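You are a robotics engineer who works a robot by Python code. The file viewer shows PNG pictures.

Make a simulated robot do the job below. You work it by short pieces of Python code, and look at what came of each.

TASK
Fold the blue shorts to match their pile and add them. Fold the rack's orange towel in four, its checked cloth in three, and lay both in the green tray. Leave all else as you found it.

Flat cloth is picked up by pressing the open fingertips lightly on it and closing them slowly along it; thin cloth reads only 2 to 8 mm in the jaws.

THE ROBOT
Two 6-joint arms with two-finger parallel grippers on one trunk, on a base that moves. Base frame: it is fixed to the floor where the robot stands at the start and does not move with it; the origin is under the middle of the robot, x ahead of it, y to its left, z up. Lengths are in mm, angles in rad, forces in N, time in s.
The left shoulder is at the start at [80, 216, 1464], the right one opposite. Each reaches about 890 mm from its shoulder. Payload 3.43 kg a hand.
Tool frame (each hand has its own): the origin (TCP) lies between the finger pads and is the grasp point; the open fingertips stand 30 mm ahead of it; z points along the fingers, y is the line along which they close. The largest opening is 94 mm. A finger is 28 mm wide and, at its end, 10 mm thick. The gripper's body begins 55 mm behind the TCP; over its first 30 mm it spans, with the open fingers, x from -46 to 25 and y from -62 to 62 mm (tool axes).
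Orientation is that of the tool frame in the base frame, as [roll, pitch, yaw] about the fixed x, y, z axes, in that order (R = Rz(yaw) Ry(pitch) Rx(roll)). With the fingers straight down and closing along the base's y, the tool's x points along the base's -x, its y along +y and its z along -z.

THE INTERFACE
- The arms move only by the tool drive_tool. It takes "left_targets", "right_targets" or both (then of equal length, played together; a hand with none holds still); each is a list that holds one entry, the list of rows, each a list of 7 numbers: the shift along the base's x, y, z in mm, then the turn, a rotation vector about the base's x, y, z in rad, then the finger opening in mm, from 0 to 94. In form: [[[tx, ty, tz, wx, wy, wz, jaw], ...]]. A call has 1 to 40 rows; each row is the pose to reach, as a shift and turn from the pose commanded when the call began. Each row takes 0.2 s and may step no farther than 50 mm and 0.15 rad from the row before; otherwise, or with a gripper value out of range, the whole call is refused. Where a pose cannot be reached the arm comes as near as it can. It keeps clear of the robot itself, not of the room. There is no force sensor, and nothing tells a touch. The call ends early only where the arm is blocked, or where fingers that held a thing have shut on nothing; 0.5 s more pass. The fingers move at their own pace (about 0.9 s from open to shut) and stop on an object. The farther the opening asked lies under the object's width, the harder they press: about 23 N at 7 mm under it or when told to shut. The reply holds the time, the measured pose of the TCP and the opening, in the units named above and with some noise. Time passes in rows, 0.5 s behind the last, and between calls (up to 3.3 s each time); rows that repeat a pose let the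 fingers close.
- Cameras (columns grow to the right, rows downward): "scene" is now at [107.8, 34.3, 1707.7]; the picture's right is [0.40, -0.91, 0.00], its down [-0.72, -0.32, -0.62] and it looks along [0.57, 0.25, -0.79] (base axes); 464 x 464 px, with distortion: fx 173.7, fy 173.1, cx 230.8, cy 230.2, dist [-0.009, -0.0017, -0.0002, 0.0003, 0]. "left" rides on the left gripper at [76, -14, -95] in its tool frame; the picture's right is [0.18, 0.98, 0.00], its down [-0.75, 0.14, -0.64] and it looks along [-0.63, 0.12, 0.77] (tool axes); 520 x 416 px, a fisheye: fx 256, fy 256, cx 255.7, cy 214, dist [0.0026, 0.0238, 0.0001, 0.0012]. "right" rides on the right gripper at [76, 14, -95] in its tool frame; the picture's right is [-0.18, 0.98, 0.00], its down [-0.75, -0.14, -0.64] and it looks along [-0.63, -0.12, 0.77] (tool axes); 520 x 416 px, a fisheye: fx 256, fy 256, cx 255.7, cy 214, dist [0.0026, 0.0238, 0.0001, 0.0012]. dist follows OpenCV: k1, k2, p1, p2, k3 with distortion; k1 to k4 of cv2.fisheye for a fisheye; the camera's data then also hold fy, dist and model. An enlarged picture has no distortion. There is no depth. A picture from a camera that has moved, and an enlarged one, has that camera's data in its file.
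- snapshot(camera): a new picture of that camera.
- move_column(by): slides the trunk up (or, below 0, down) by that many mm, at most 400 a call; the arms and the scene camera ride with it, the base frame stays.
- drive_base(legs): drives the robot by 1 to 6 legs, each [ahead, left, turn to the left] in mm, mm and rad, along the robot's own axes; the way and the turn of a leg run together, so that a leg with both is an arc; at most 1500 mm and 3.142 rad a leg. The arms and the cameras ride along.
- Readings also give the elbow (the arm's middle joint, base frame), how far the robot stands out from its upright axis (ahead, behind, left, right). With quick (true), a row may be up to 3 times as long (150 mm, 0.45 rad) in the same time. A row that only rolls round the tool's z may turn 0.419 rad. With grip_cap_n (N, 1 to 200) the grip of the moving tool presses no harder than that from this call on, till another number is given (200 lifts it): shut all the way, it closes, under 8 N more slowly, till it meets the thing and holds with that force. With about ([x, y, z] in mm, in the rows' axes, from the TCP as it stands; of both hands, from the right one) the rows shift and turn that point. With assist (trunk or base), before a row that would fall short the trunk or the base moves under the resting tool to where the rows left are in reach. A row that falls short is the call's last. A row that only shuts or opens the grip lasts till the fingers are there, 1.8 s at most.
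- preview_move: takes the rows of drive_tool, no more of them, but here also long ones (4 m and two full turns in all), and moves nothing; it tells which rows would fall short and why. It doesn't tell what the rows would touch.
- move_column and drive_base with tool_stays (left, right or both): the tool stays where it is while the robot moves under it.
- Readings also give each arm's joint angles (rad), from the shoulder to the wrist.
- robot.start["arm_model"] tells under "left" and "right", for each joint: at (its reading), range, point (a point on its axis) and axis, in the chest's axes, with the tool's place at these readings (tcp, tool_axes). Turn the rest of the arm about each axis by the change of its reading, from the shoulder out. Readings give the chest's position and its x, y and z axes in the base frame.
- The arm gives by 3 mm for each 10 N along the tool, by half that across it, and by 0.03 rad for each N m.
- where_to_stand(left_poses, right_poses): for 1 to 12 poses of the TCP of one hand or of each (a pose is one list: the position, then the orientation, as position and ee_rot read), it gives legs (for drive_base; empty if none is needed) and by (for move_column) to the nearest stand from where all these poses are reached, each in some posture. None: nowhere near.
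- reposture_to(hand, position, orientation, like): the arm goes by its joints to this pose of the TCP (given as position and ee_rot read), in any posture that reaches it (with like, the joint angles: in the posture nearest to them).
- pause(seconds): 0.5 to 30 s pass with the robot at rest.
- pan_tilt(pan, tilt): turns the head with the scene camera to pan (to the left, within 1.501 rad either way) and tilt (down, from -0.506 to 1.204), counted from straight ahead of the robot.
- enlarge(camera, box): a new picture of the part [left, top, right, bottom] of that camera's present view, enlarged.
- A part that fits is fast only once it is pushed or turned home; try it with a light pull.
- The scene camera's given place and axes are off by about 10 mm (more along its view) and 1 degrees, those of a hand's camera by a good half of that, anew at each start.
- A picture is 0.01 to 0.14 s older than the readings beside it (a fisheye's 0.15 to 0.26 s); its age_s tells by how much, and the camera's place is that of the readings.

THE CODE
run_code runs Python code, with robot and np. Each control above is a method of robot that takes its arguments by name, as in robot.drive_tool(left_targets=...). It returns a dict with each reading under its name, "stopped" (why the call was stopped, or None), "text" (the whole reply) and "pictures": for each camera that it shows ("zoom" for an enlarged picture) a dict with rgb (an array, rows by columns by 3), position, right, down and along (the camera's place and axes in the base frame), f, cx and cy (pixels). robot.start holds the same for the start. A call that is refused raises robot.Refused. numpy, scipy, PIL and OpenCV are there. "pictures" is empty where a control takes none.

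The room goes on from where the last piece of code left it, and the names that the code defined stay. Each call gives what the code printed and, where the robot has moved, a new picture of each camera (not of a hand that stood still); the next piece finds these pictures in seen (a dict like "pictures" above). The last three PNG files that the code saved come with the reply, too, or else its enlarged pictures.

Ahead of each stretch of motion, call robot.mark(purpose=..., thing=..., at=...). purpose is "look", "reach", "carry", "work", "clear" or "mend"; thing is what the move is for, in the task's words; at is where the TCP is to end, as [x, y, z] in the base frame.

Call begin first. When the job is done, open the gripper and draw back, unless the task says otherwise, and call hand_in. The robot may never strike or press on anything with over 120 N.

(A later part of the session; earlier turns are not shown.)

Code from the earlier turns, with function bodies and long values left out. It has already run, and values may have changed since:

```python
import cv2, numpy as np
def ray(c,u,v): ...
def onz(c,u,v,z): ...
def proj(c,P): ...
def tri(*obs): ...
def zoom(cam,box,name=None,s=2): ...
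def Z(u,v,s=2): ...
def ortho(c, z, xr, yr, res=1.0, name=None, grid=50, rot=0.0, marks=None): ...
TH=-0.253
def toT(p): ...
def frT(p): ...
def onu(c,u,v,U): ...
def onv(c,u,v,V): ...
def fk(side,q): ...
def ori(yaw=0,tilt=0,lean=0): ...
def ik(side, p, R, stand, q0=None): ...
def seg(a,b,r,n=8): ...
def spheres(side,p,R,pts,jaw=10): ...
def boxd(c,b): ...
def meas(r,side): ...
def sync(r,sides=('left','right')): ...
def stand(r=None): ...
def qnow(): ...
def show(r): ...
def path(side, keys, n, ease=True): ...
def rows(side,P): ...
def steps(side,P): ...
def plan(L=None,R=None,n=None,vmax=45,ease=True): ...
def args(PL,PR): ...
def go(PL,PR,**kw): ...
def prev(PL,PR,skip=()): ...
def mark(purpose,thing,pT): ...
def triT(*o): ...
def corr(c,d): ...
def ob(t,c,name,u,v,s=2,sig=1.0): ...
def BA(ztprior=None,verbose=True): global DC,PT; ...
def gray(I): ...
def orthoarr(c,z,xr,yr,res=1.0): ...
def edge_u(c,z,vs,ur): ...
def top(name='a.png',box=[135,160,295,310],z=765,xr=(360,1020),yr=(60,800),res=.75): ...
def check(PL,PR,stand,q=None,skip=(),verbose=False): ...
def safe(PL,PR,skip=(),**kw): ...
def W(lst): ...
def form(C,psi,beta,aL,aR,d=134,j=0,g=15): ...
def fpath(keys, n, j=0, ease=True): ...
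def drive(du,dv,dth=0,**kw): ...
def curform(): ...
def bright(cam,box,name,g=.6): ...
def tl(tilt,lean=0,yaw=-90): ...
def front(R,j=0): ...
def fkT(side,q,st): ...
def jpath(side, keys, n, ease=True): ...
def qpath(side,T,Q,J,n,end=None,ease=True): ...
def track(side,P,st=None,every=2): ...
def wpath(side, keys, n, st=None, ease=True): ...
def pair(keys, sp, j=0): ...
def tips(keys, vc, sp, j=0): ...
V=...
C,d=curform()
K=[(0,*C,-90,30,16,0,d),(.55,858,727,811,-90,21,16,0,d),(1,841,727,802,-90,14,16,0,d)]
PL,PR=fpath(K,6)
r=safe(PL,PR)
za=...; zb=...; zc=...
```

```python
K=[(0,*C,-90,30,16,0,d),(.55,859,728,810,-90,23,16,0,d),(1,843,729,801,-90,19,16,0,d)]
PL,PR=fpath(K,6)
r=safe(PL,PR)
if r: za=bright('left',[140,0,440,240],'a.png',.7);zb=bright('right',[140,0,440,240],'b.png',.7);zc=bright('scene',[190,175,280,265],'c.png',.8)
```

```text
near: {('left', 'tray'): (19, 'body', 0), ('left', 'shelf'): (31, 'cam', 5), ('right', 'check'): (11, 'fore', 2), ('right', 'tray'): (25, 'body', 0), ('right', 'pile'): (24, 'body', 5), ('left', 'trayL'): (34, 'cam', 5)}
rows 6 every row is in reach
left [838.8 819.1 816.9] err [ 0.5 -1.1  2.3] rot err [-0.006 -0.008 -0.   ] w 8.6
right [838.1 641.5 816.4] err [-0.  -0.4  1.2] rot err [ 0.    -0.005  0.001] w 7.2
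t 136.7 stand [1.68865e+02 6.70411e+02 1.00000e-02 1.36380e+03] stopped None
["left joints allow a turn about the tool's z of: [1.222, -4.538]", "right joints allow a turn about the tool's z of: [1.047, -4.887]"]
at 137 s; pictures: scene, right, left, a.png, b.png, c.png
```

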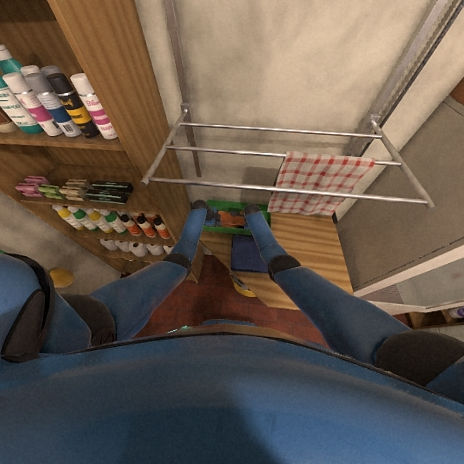

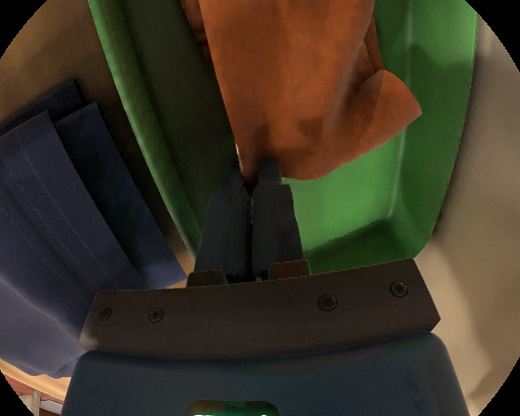

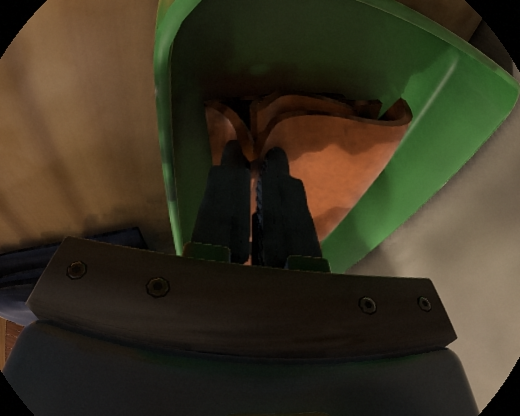

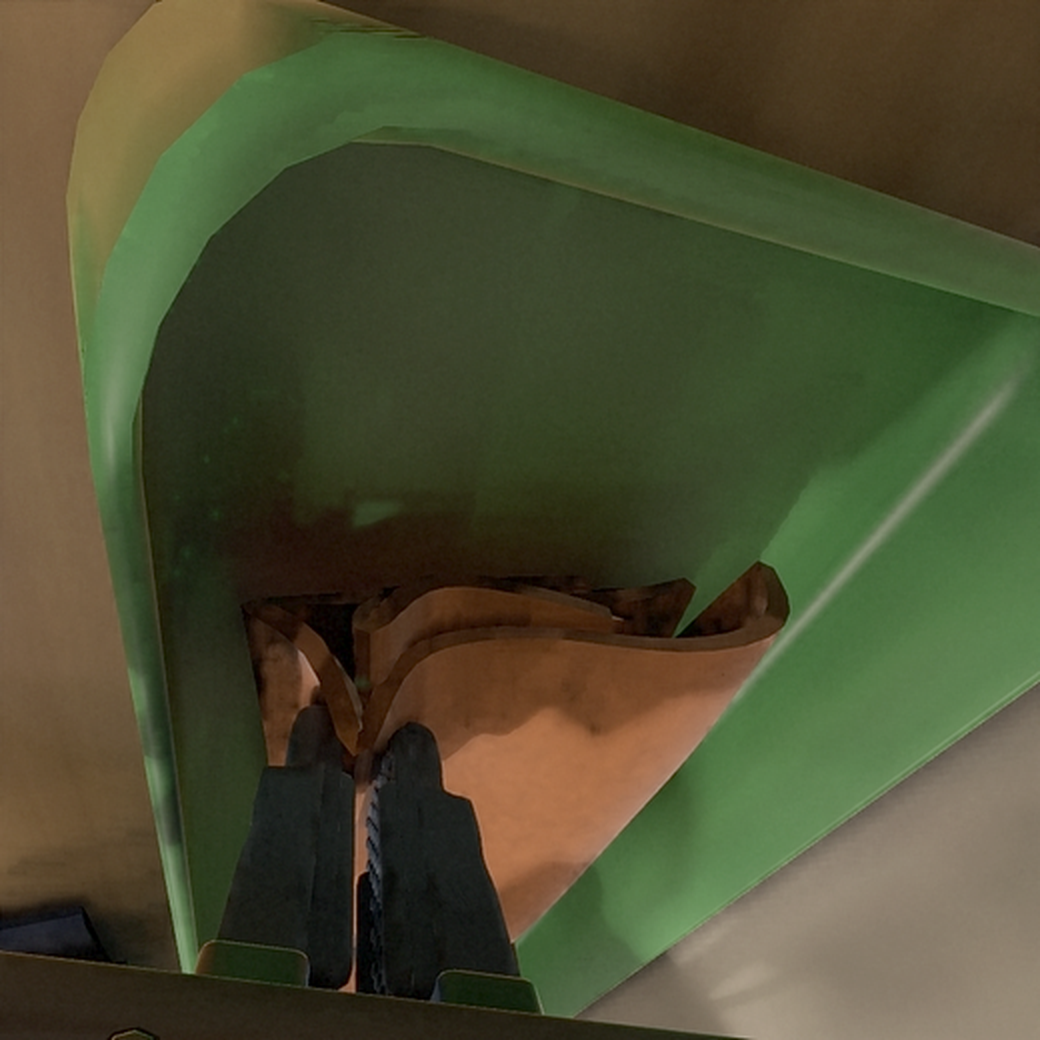

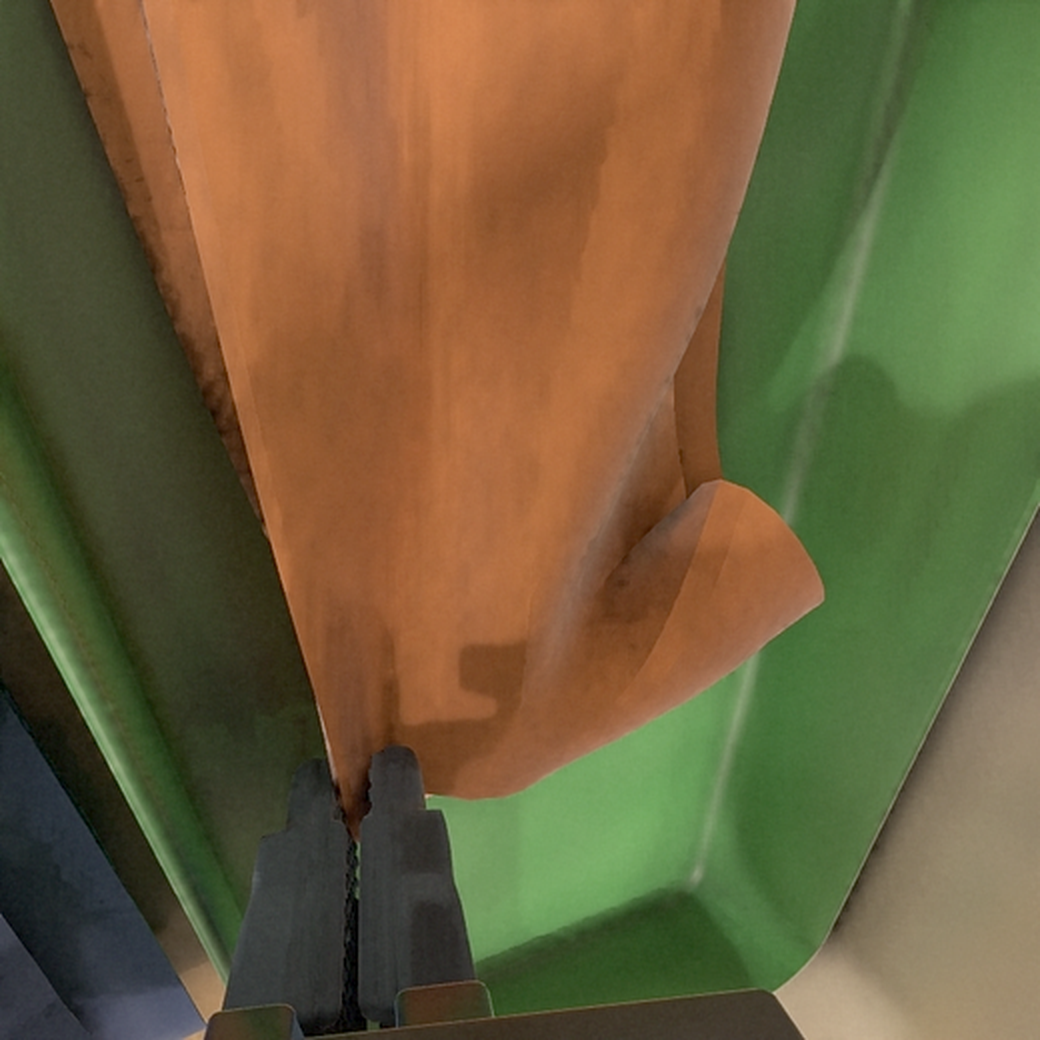

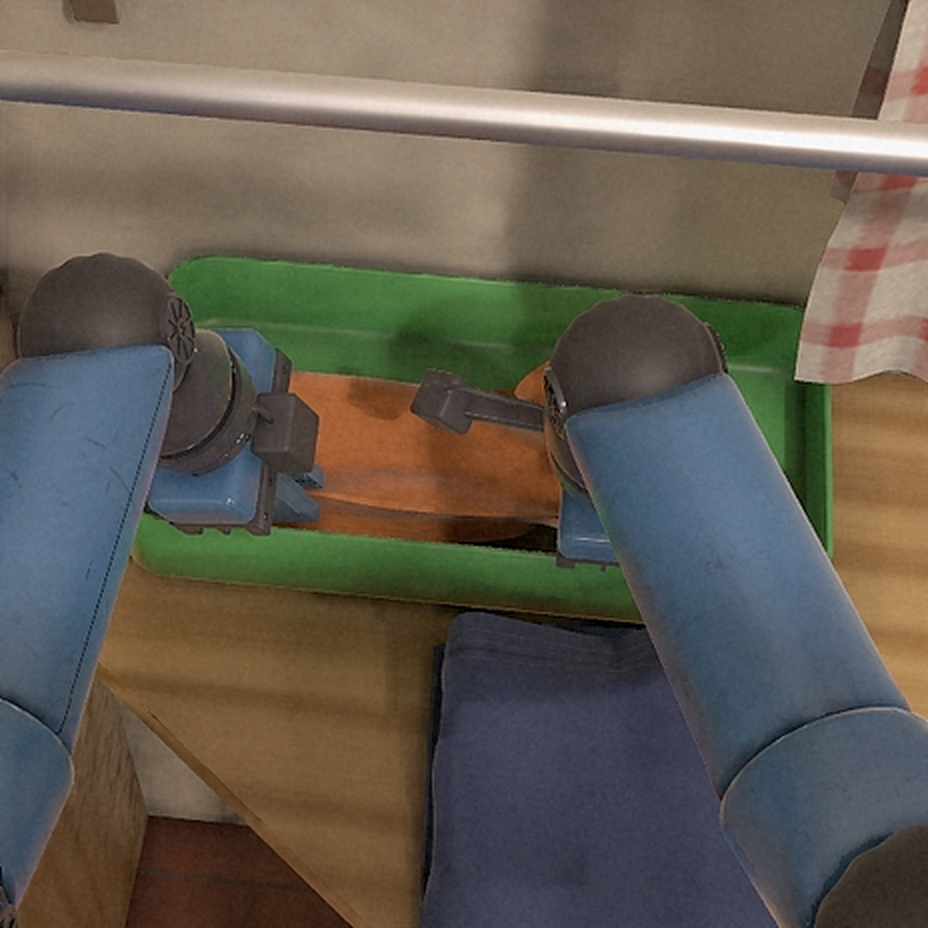

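```python
for V in (842,848):
    print([tuple(int(x) for x in onv(za,*Z(*p),V)[[0,2]].round()) for p in [(355,755),(320,660),(245,607),(350,598),(450,585),(560,580),(615,620),(690,582),(762,564),(788,610),(760,640),(600,635),(440,640),(380,700)]])
bright('left',[190,70,430,190],'a.png',.5)
ortho(zb,780,(790,1000),(560,760),.25,'b.png',grid=25,rot=TH)
```

```text
[(835, 815), (835, 791), (824, 774), (847, 771), (872, 766), (904, 763), (910, 779), (946, 762), (982, 752), (972, 775), (950, 787), (903, 784), (862, 786), (843, 802)]
[(832, 821), (832, 799), (822, 784), (843, 781), (866, 776), (895, 773), (901, 788), (933, 773), (966, 763), (957, 784), (938, 796), (894, 793), (857, 794), (840, 809)]
at 137 s; pictures: a.png, b.png
```

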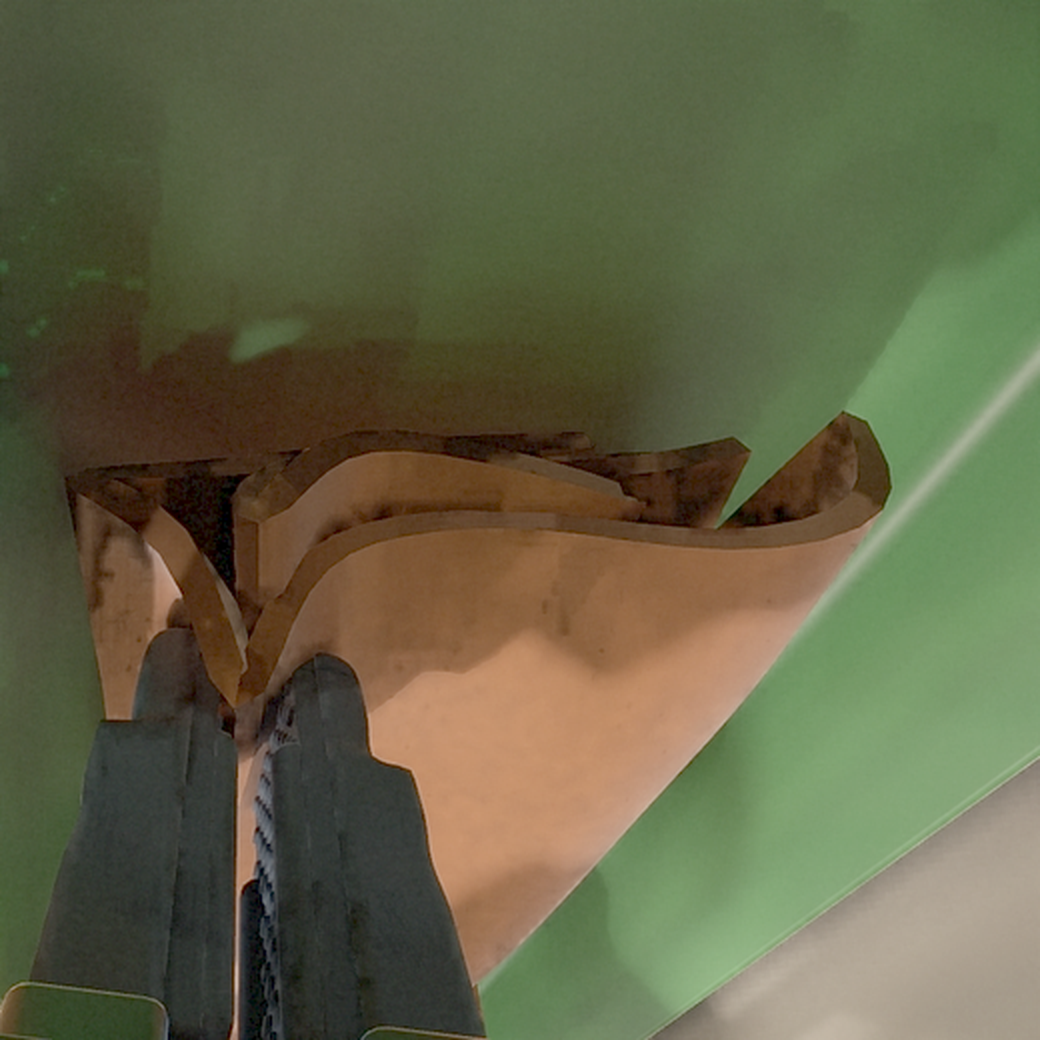

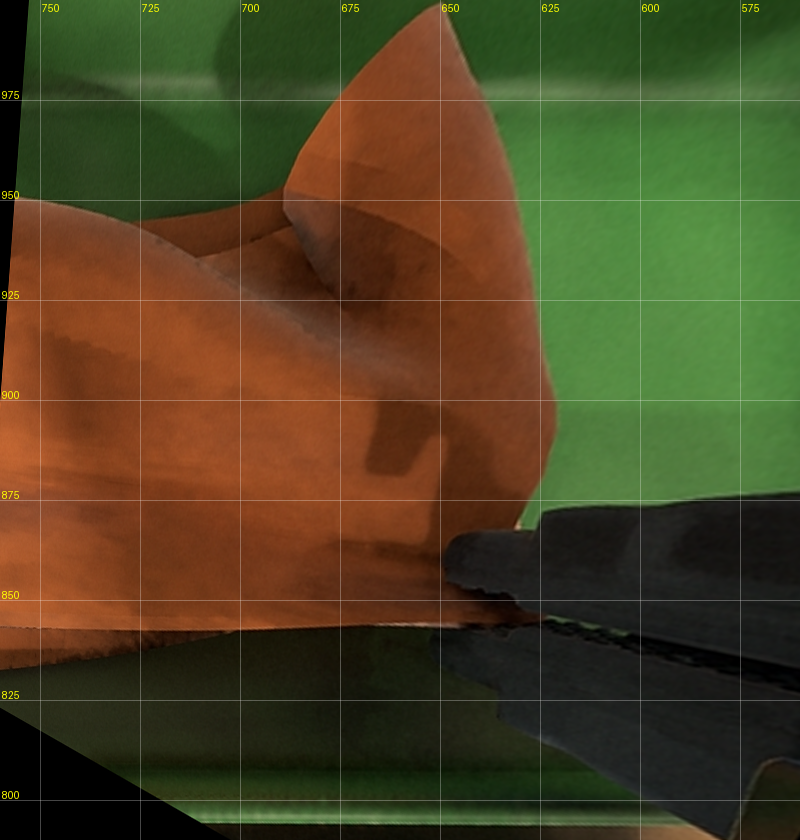

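```python
C,d=curform()
mark('mend','orange towel',[900,819,915])
K=[(0,*C,-90,19,16,0,d),(.3,862,730,835,-90,38,16,0,d),(.65,890,730,878,-90,60,16,0,d),(1,915,730,908,-90,74,16,0,d)]
PL,PR=fpath(K,11);print(steps('left',PL))
r=safe(PL,PR)
if r: za=bright('left',[40,0,400,260],'a.png',.7);zb=bright('right',[40,0,400,260],'b.png',.7);zc=bright('scene',[190,165,280,255],'c.png',.8)
```

```text
(np.float64(15.153588153980682), 0.12760191488915346)
  near: {('left', 'tray'): (29, 'body', 0), ('left', 'shelf'): (30, 'cam', 10), ('right', 'check'): (19, 'fore', 0), ('right', 'pile'): (26, 'body', 0)}
rows 11 every row is in reach
left [901.1 820.6 912. ] err [-0.1 -0.6  0. ] rot err [-0.003  0.002 -0.004] w 7.2
right [901.3 641.8 912.5] err [ 0.8 -1.1  0.4] rot err [0.002 0.004 0.001] w 6.0
t 139.4 stand [1.69787e+02 6.70442e+02 1.00000e-02 1.36370e+03] stopped None
["left joints allow a turn about the tool's z of: [0.524, -5.411]", "right joints allow a turn about the tool's z of: [0.175, -5.76]"]
at 141 s; pictures: scene, right, left, a.png, b.png, c.png
```

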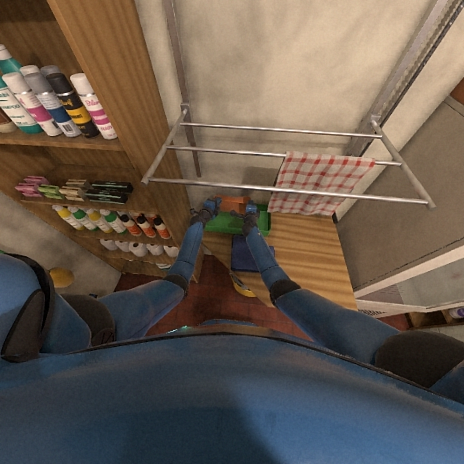

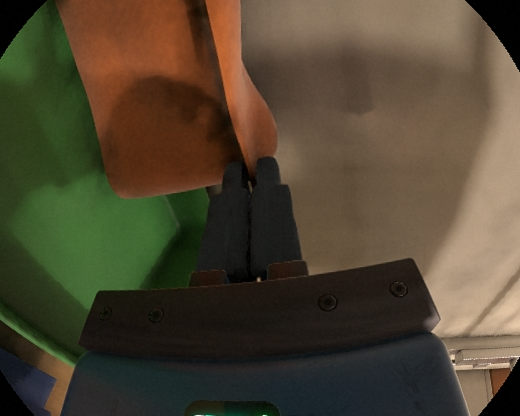

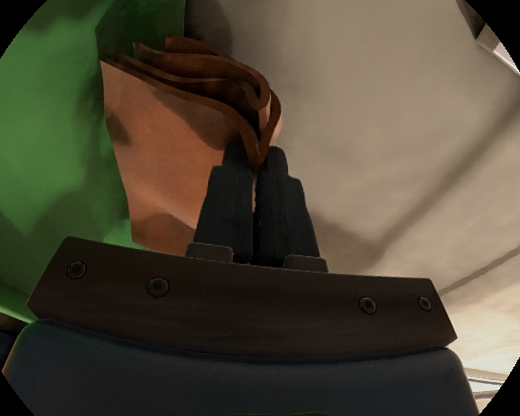

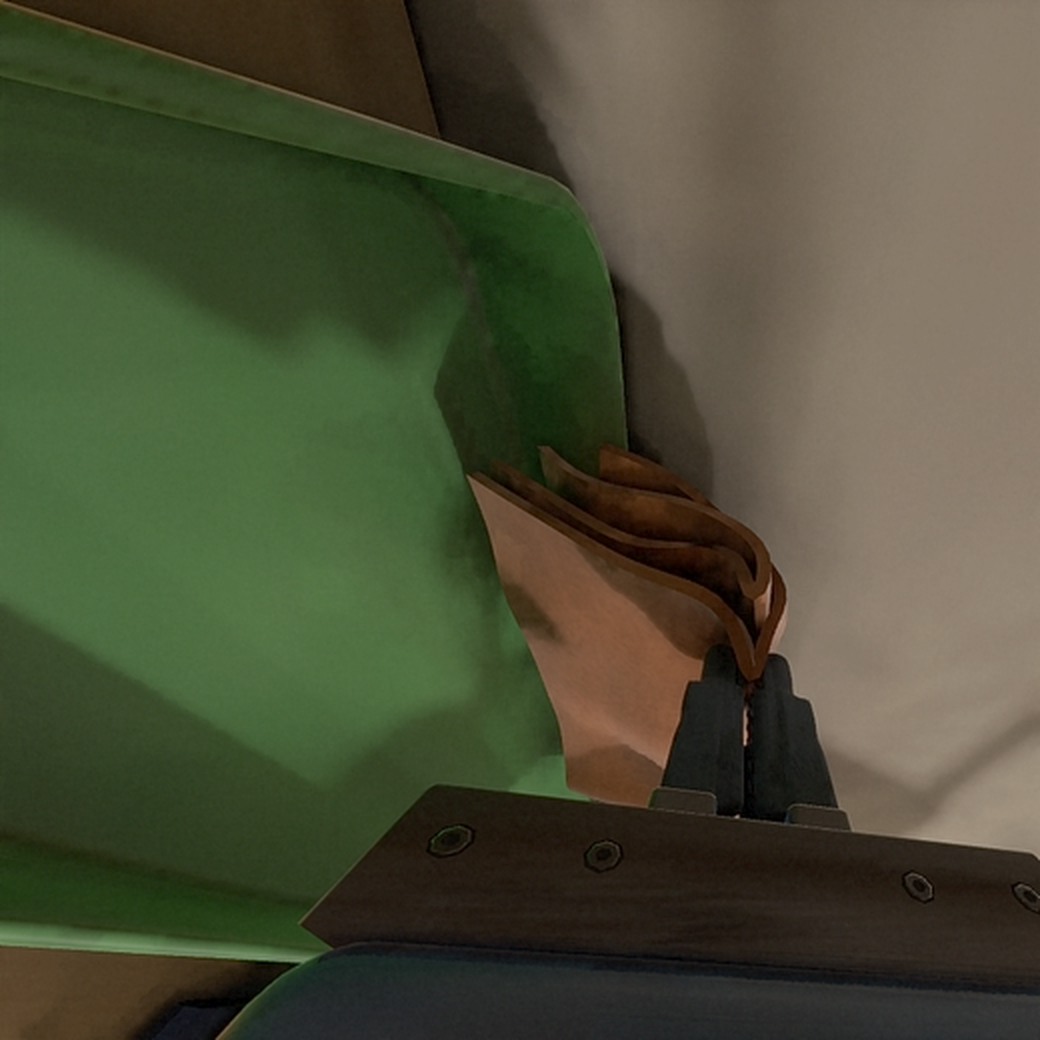

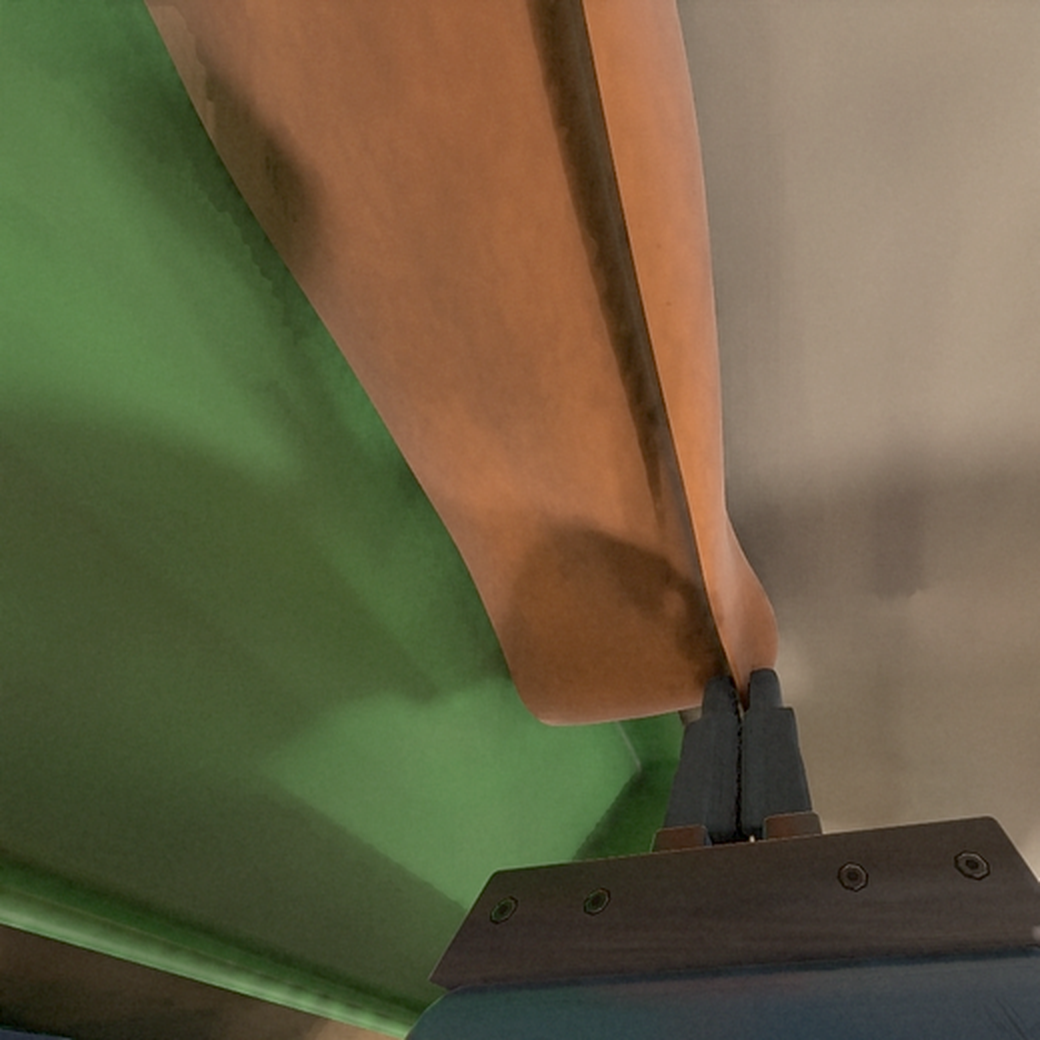

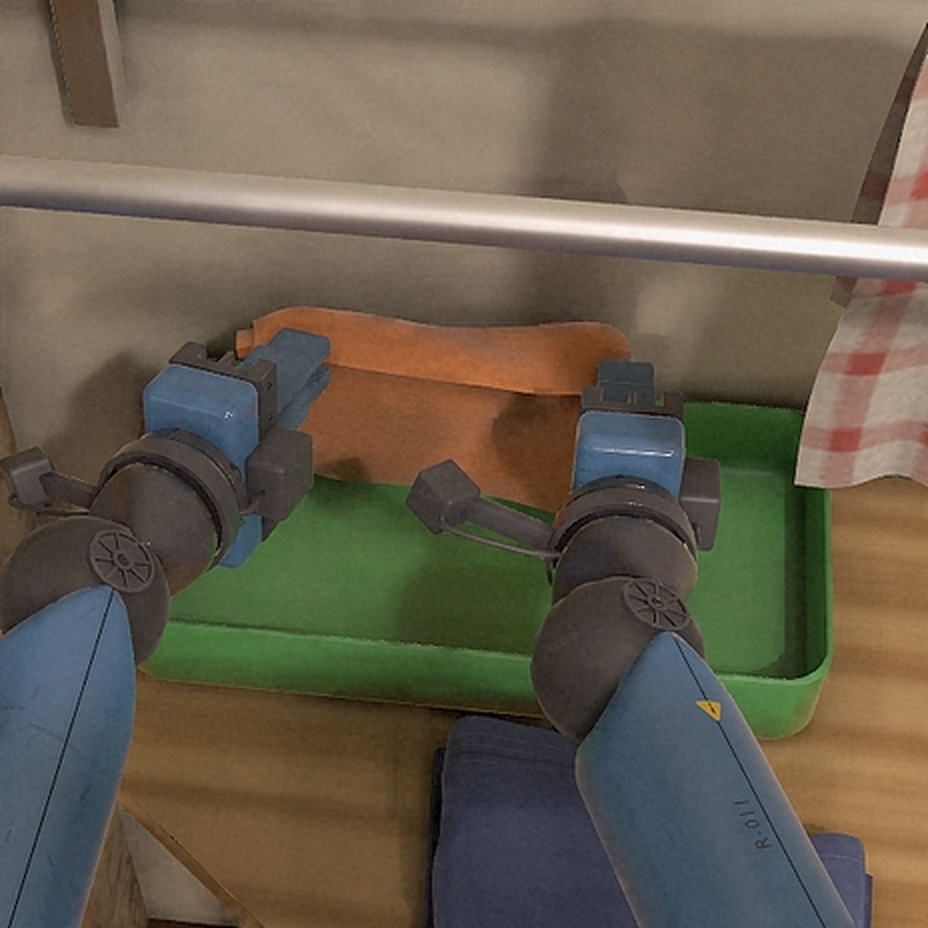

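```python
C,d=curform()
mark('carry','orange towel',[850,819,853])
K=[(0,*C,-90,74,16,0,d),(.25,958,730,886,-90,74,16,0,d),(.35,956,730,873,-90,73,16,0,d),(.55,928,730,869,-90,68,16,0,d),(.75,897,730,859,-90,61,16,0,d),(1,864,730,844,-90,52,16,0,d)]
PL,PR=fpath(K,14);print(steps('left',PL))
r=safe(PL,PR)
if r: za=bright('left',[100,0,420,240],'a.png',.6);zb=bright('right',[100,0,420,240],'b.png',.7);zc=bright('scene',[190,175,280,265],'c.png',.8)
```

```text
(np.float64(14.362663111599712), 0.052451385564426606)
  IK right 2 7.5 [-0.35  0.56  0.    0.76 -1.34 -0.34  3.  ]
  IK left 3 3.5 [-0.03  0.51  0.    0.8   1.44 -0.26 -3.  ]
  IK right 3 12.5 [-0.34  0.58  0.    0.72 -1.34 -0.33  3.  ]
  IK left 4 6.4 [-0.03  0.52  0.    0.77  1.44 -0.26 -3.  ]
  IK right 4 15.5 [-0.34  0.59  0.    0.7  -1.33 -0.32  3.  ]
  IK right 5 11.0 [-0.35  0.58  0.    0.7  -1.32 -0.33  3.  ]
  near: {('left', 'shelf'): (30, 'cam', 13), ('left', 'tray'): (13, 'body', 9), ('right', 'tray'): (17, 'body', 9), ('right', 'pile'): (17, 'body', 13)}
rows 14 left hand would fall short: row 4, 5 (row 4: joint 6 at its end (1 is at the shoulder); short by 4.0 mm and 0.0 rad; another posture of the arm reaches the last pose; with assist the robot looks for a place from which the rows are in reach)
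right hand would fall short: row 3, 4, 5, 6 (row 3: joint 6 at its end (1 is at the shoulder); short by 14.0 mm and 0.0 rad; another posture of the arm reaches the last pose; with assist the robot looks for a place from which the rows are in reach)
NOT MOVED
at 141 s; pictures: scene
```

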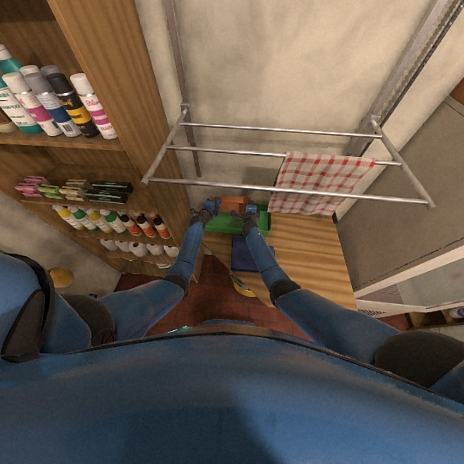

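```python
K=[(0,*C,-90,74,16,0,d),(.25,960,730,886,-90,68,16,0,d),(.35,958,730,874,-90,66.5,16,0,d),(.55,929,730,870,-90,64,16,0,d),(.75,897,730,860,-90,59,16,0,d),(1,864,730,844,-90,52,16,0,d)]
PL,PR=fpath(K,14)
r=safe(PL,PR)
if r: za=bright('left',[100,0,420,240],'a.png',.6);zb=bright('right',[100,0,420,240],'b.png',.7);zc=bright('scene',[190,175,280,265],'c.png',.8)
```

```text
near: {('left', 'shelf'): (30, 'cam', 13), ('left', 'tray'): (16, 'body', 10), ('right', 'tray'): (21, 'body', 9), ('right', 'pile'): (17, 'body', 13)}
rows 14 every row is in reach
left [852.1 819.7 853.1] err [-0.6 -1.5  0.2] rot err [-0.002 -0.005  0.001] w 7.0
right [852.  641.8 853.1] err [-0.2 -1.1 -0.1] rot err [ 0.002 -0.002  0.   ] w 6.0
t 144.0 stand [1.69496e+02 6.70367e+02 1.00000e-02 1.36370e+03] stopped None
["left joints allow a turn about the tool's z of: [1.047, -4.887]", "right joints allow a turn about the tool's z of: [0.698, -5.236]"]
at 144 s; pictures: scene, right, left, a.png, b.png, c.png
```

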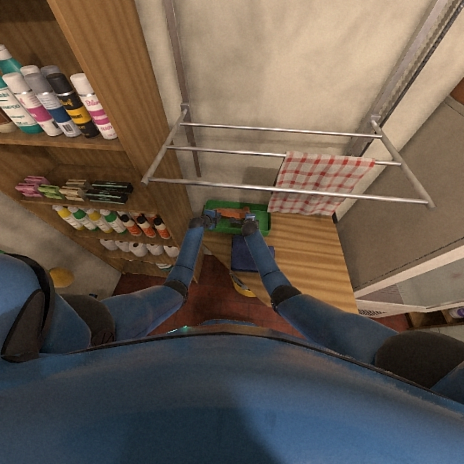

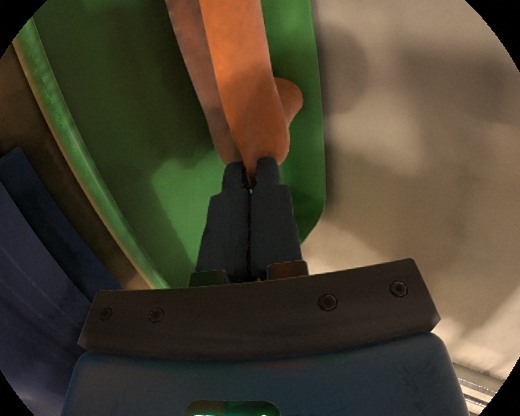

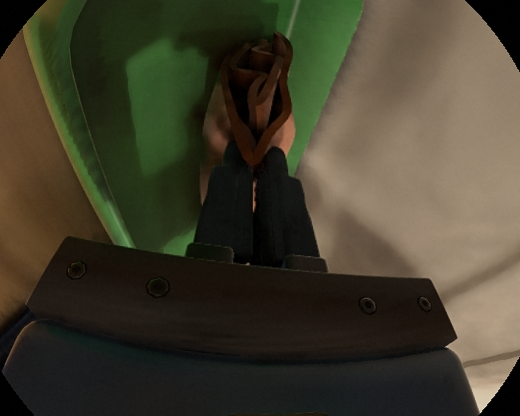

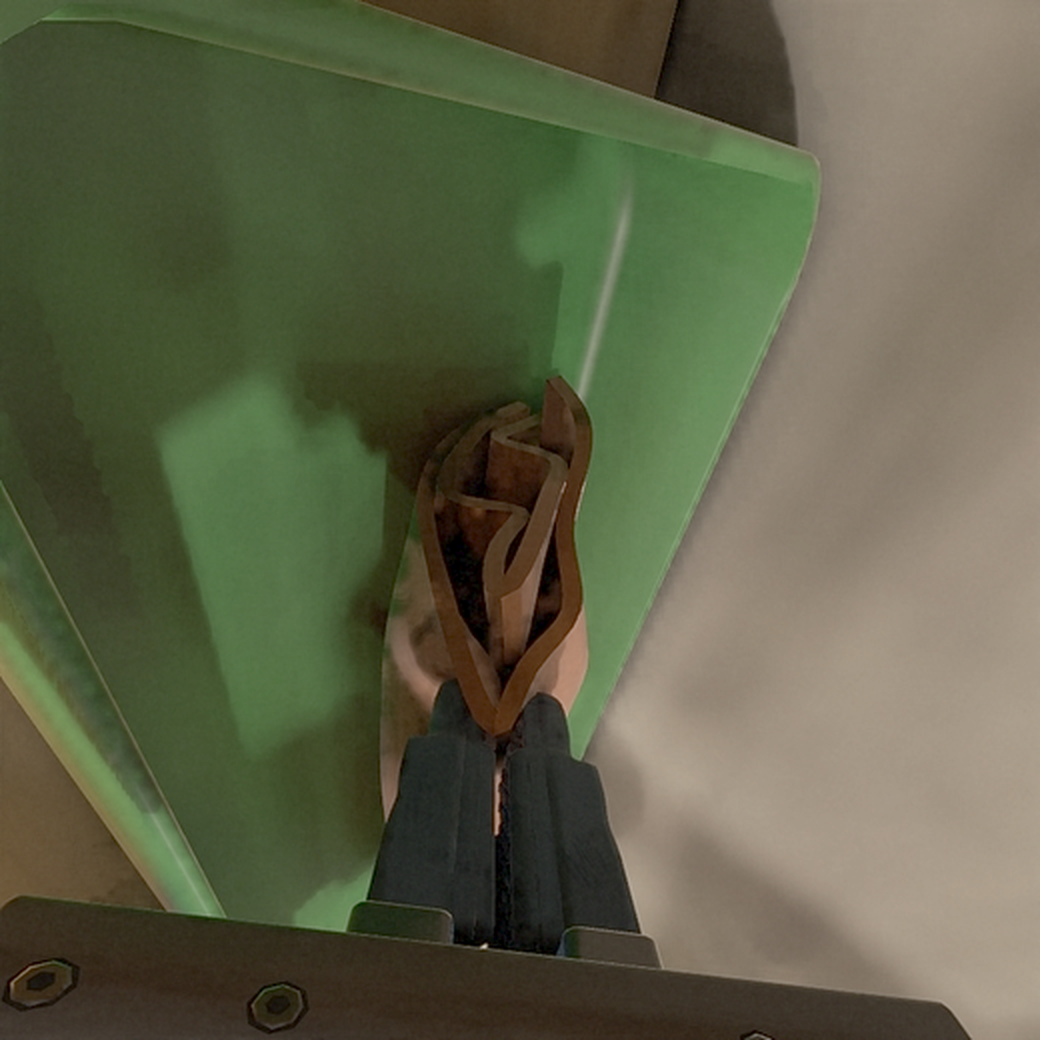

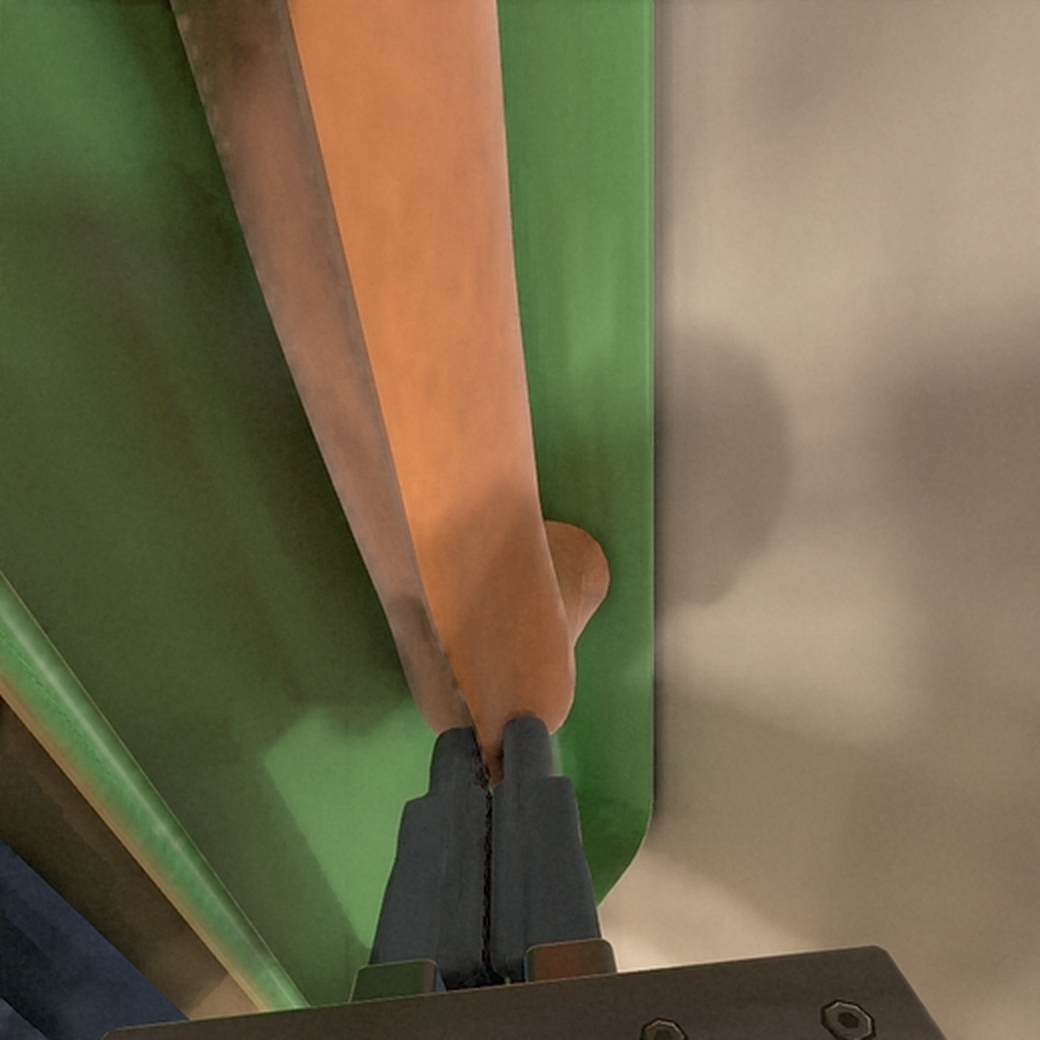

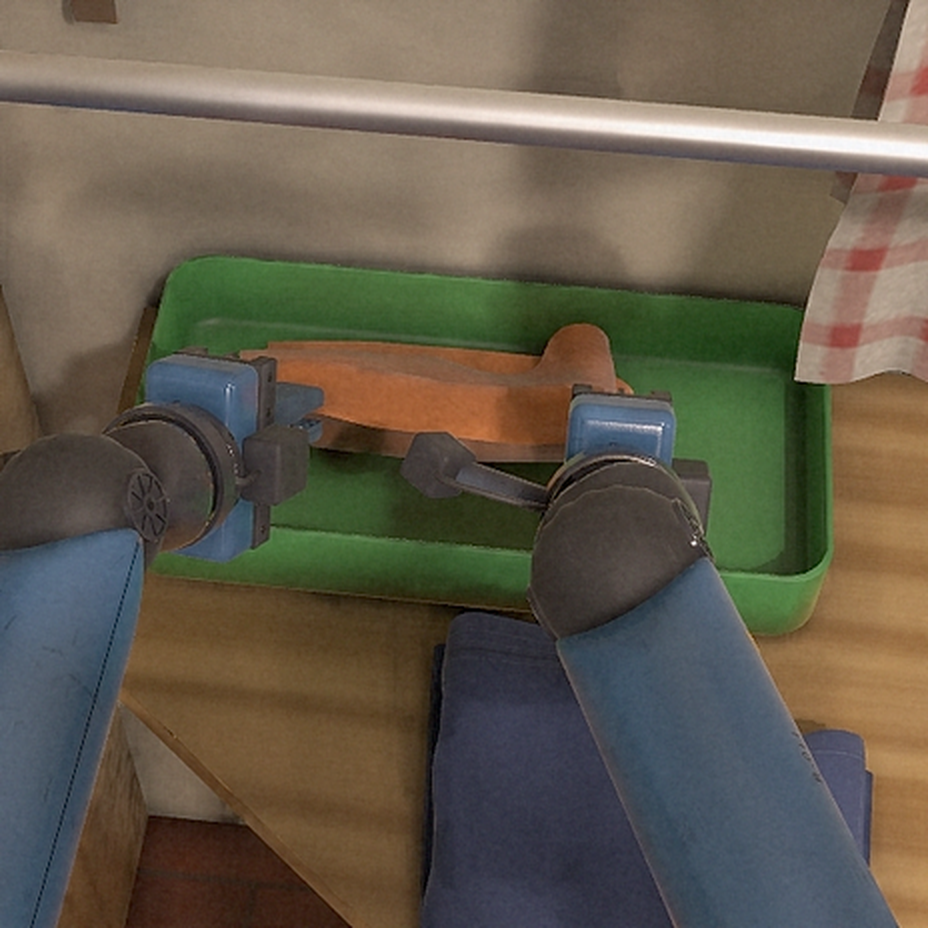

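```python
def fpose(Fu,Fz,b,j,V=730,aL=16,dd=None):
    a=np.array([np.sin(np.radians(b)),0,-np.cos(np.radians(b))]);n=np.array([np.cos(np.radians(b)),0,np.sin(np.radians(b))])
    Cc=np.array([Fu,V,Fz])-15*a+j/2*n
    return form(Cc,-90,b,aL,0,dd or d,j)
F=[fpose(*x) for x in [(872,830,51,20),(869,826,47,30),(863,825,42,36),(855,828,38,40),(845,836,37,40),(835,850,40,40),(822,870,46,40),(805,890,53,40)]]
PL,PR=[f[0] for f in F],[f[1] for f in F];print(steps('left',PL))
mark('clear','orange towel',PL[-1][0])
r=safe(PL,PR)
if r: za=bright('left',[20,0,340,240],'a.png',.6);zb=bright('right',[20,0,340,240],'b.png',.7);zc=bright('scene',[190,175,280,265],'c.png',.8)
```

```text
(np.float64(28.363643792236527), 0.12217304763960306)
  near: {('left', 'tray'): (24, 'body', 0), ('left', 'shelf'): (30, 'cam', 7), ('right', 'tray'): (31, 'body', 0), ('right', 'pile'): (22, 'body', 0), ('right', 'check'): (16, 'wrist', 5)}
rows 8 every row is in reach
left [792.7 819.9 924.9] err [-0.8 -1.3  1.2] rot err [ 0.    -0.002  0.004] w 40.4
right [791.7 641.9 924.8] err [-1.3 -1.   0.8] rot err [-0.     0.003  0.003] w 40.0
t 146.5 stand [1.68575e+02 6.70336e+02 1.00000e-02 1.36370e+03] stopped None
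["left joints allow a turn about the tool's z of: [1.222, -4.712]", "right joints allow a turn about the tool's z of: [0.873, -5.061]"]
at 147 s; pictures: scene, right, left, a.png, b.png, c.png
```

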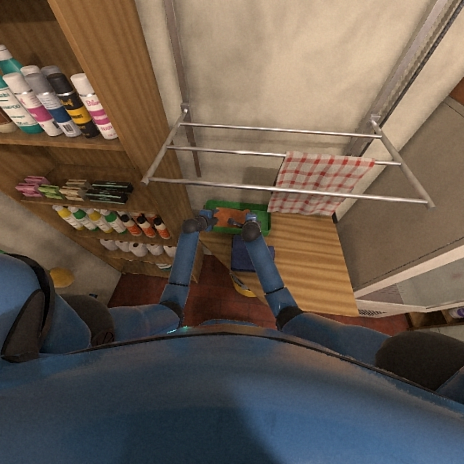

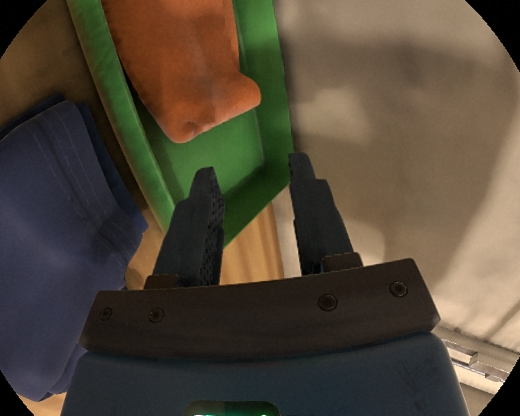

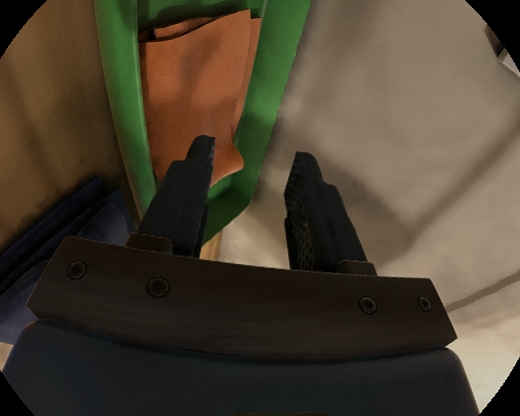

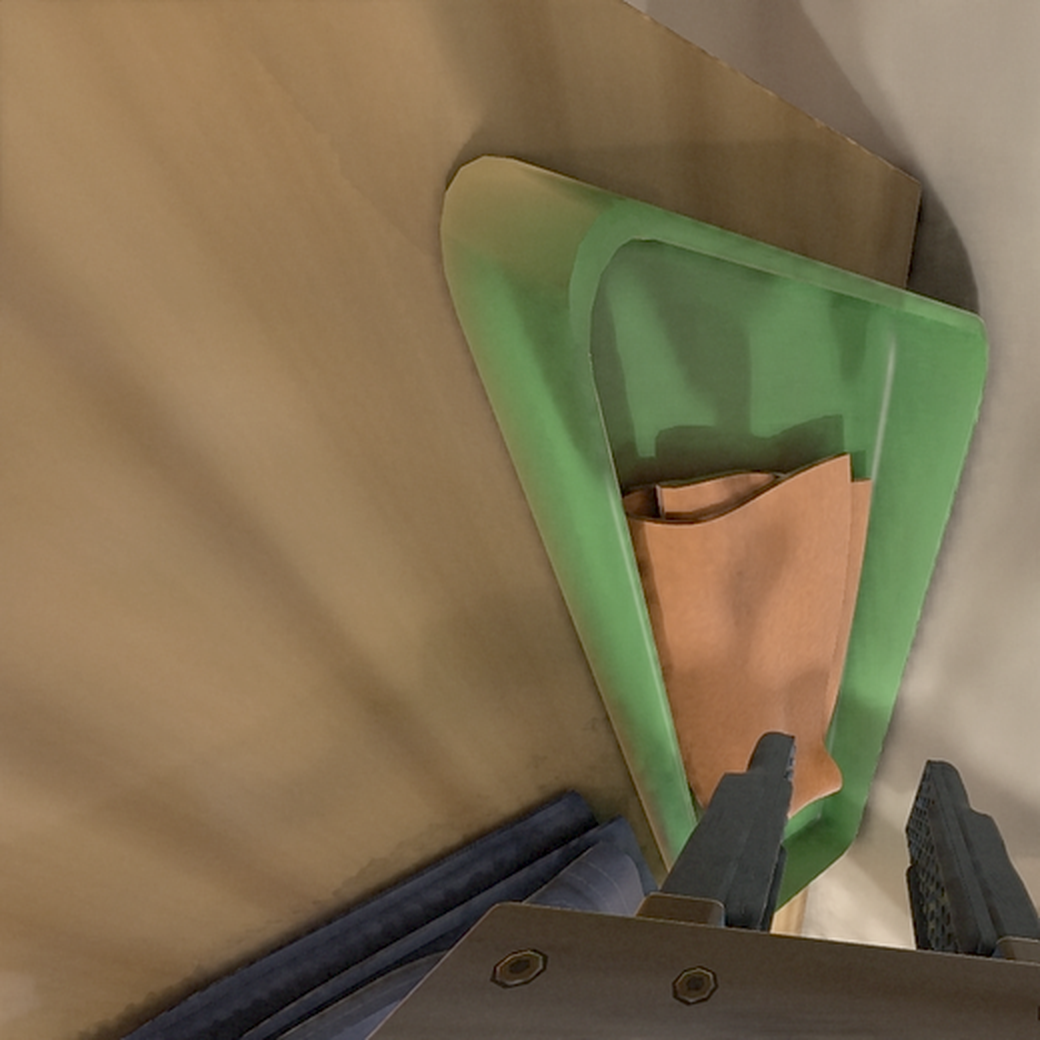

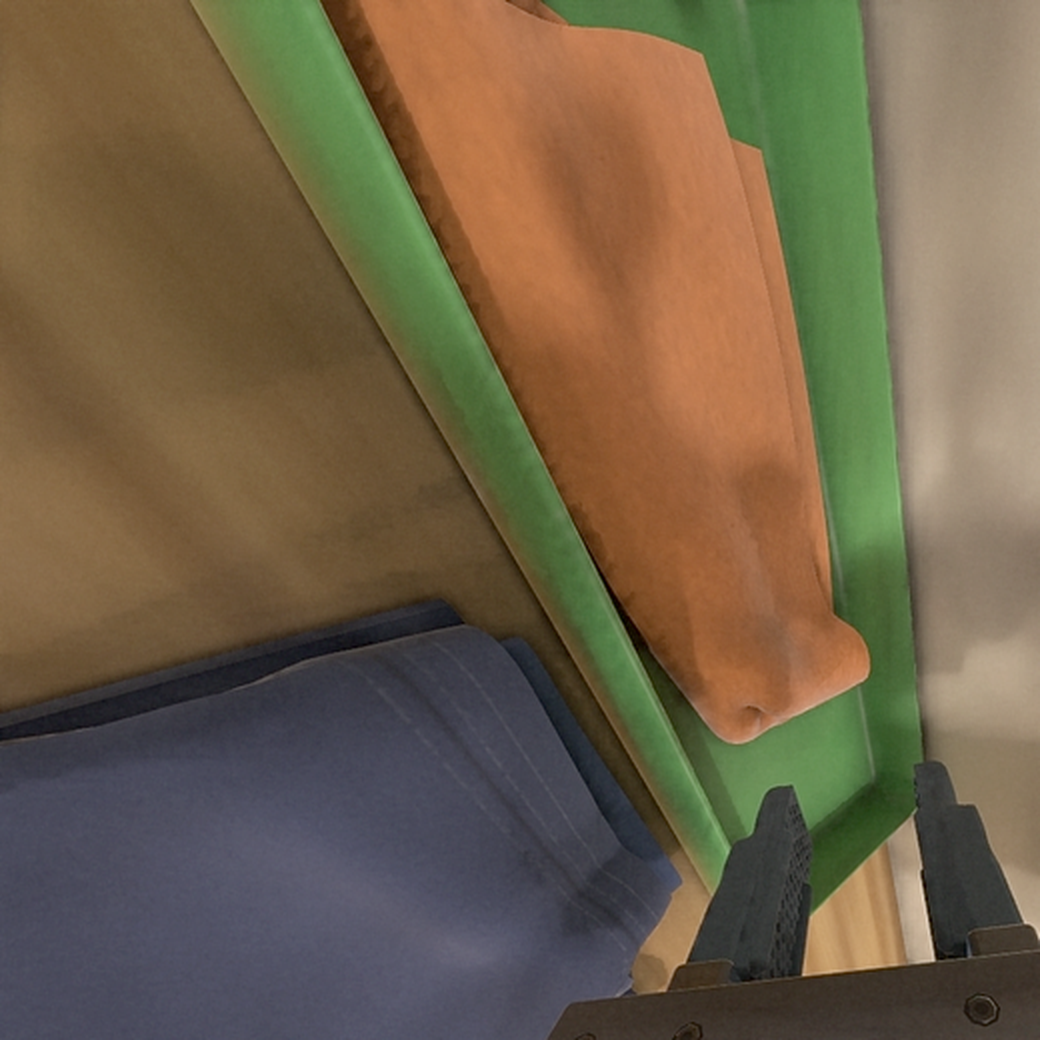

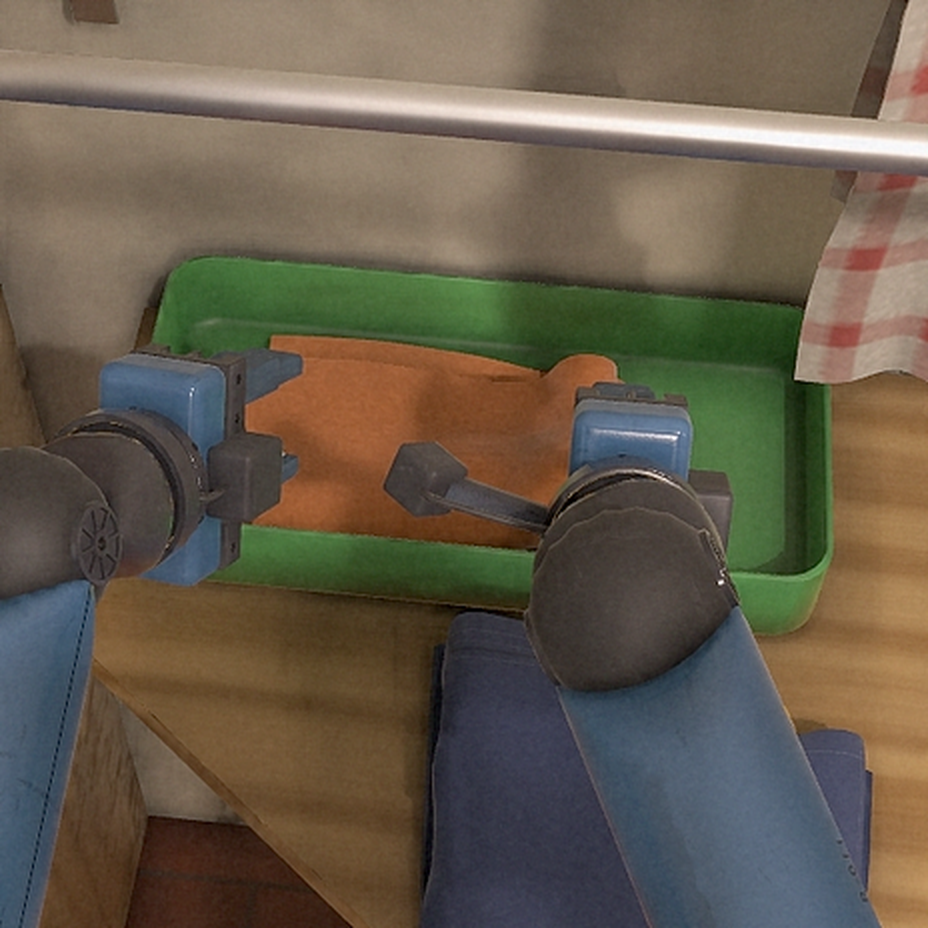

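```python
print('top far L',triT((za,*Z(849,455)),(zb,*Z(701,54))),'2nd far L',triT((za,*Z(871,481)),(zb,*Z(762,150)),(zc,*Z(272,336))))
print('hump',triT((za,*Z(842,780)),(zb,*Z(868,660)),(zc,*Z(590,355))))
print('near R',toT(onz(zb,*Z(735,743),778)))
ortho(zb,778,(790,1010),(560,900),.35,'a.png',grid=25,rot=TH);ortho(za,778,(790,1010),(560,900),.35,'b.png',grid=25,rot=TH)
bright('right',[150,40,290,160],'c.png',.7)
```

```text
top far L (array([941.7, 858.9, 787.2]), [0.0, 0.0]) 2nd far L (array([969.9, 846.8, 783.1]), [1.0, 0.5, 0.8])
hump (array([950.9, 653.4, 814.3]), [1.0, 1.9, 1.2])
near R [854.3 633.2 778. ]
at 147 s; pictures: a.png, b.png, c.png
```

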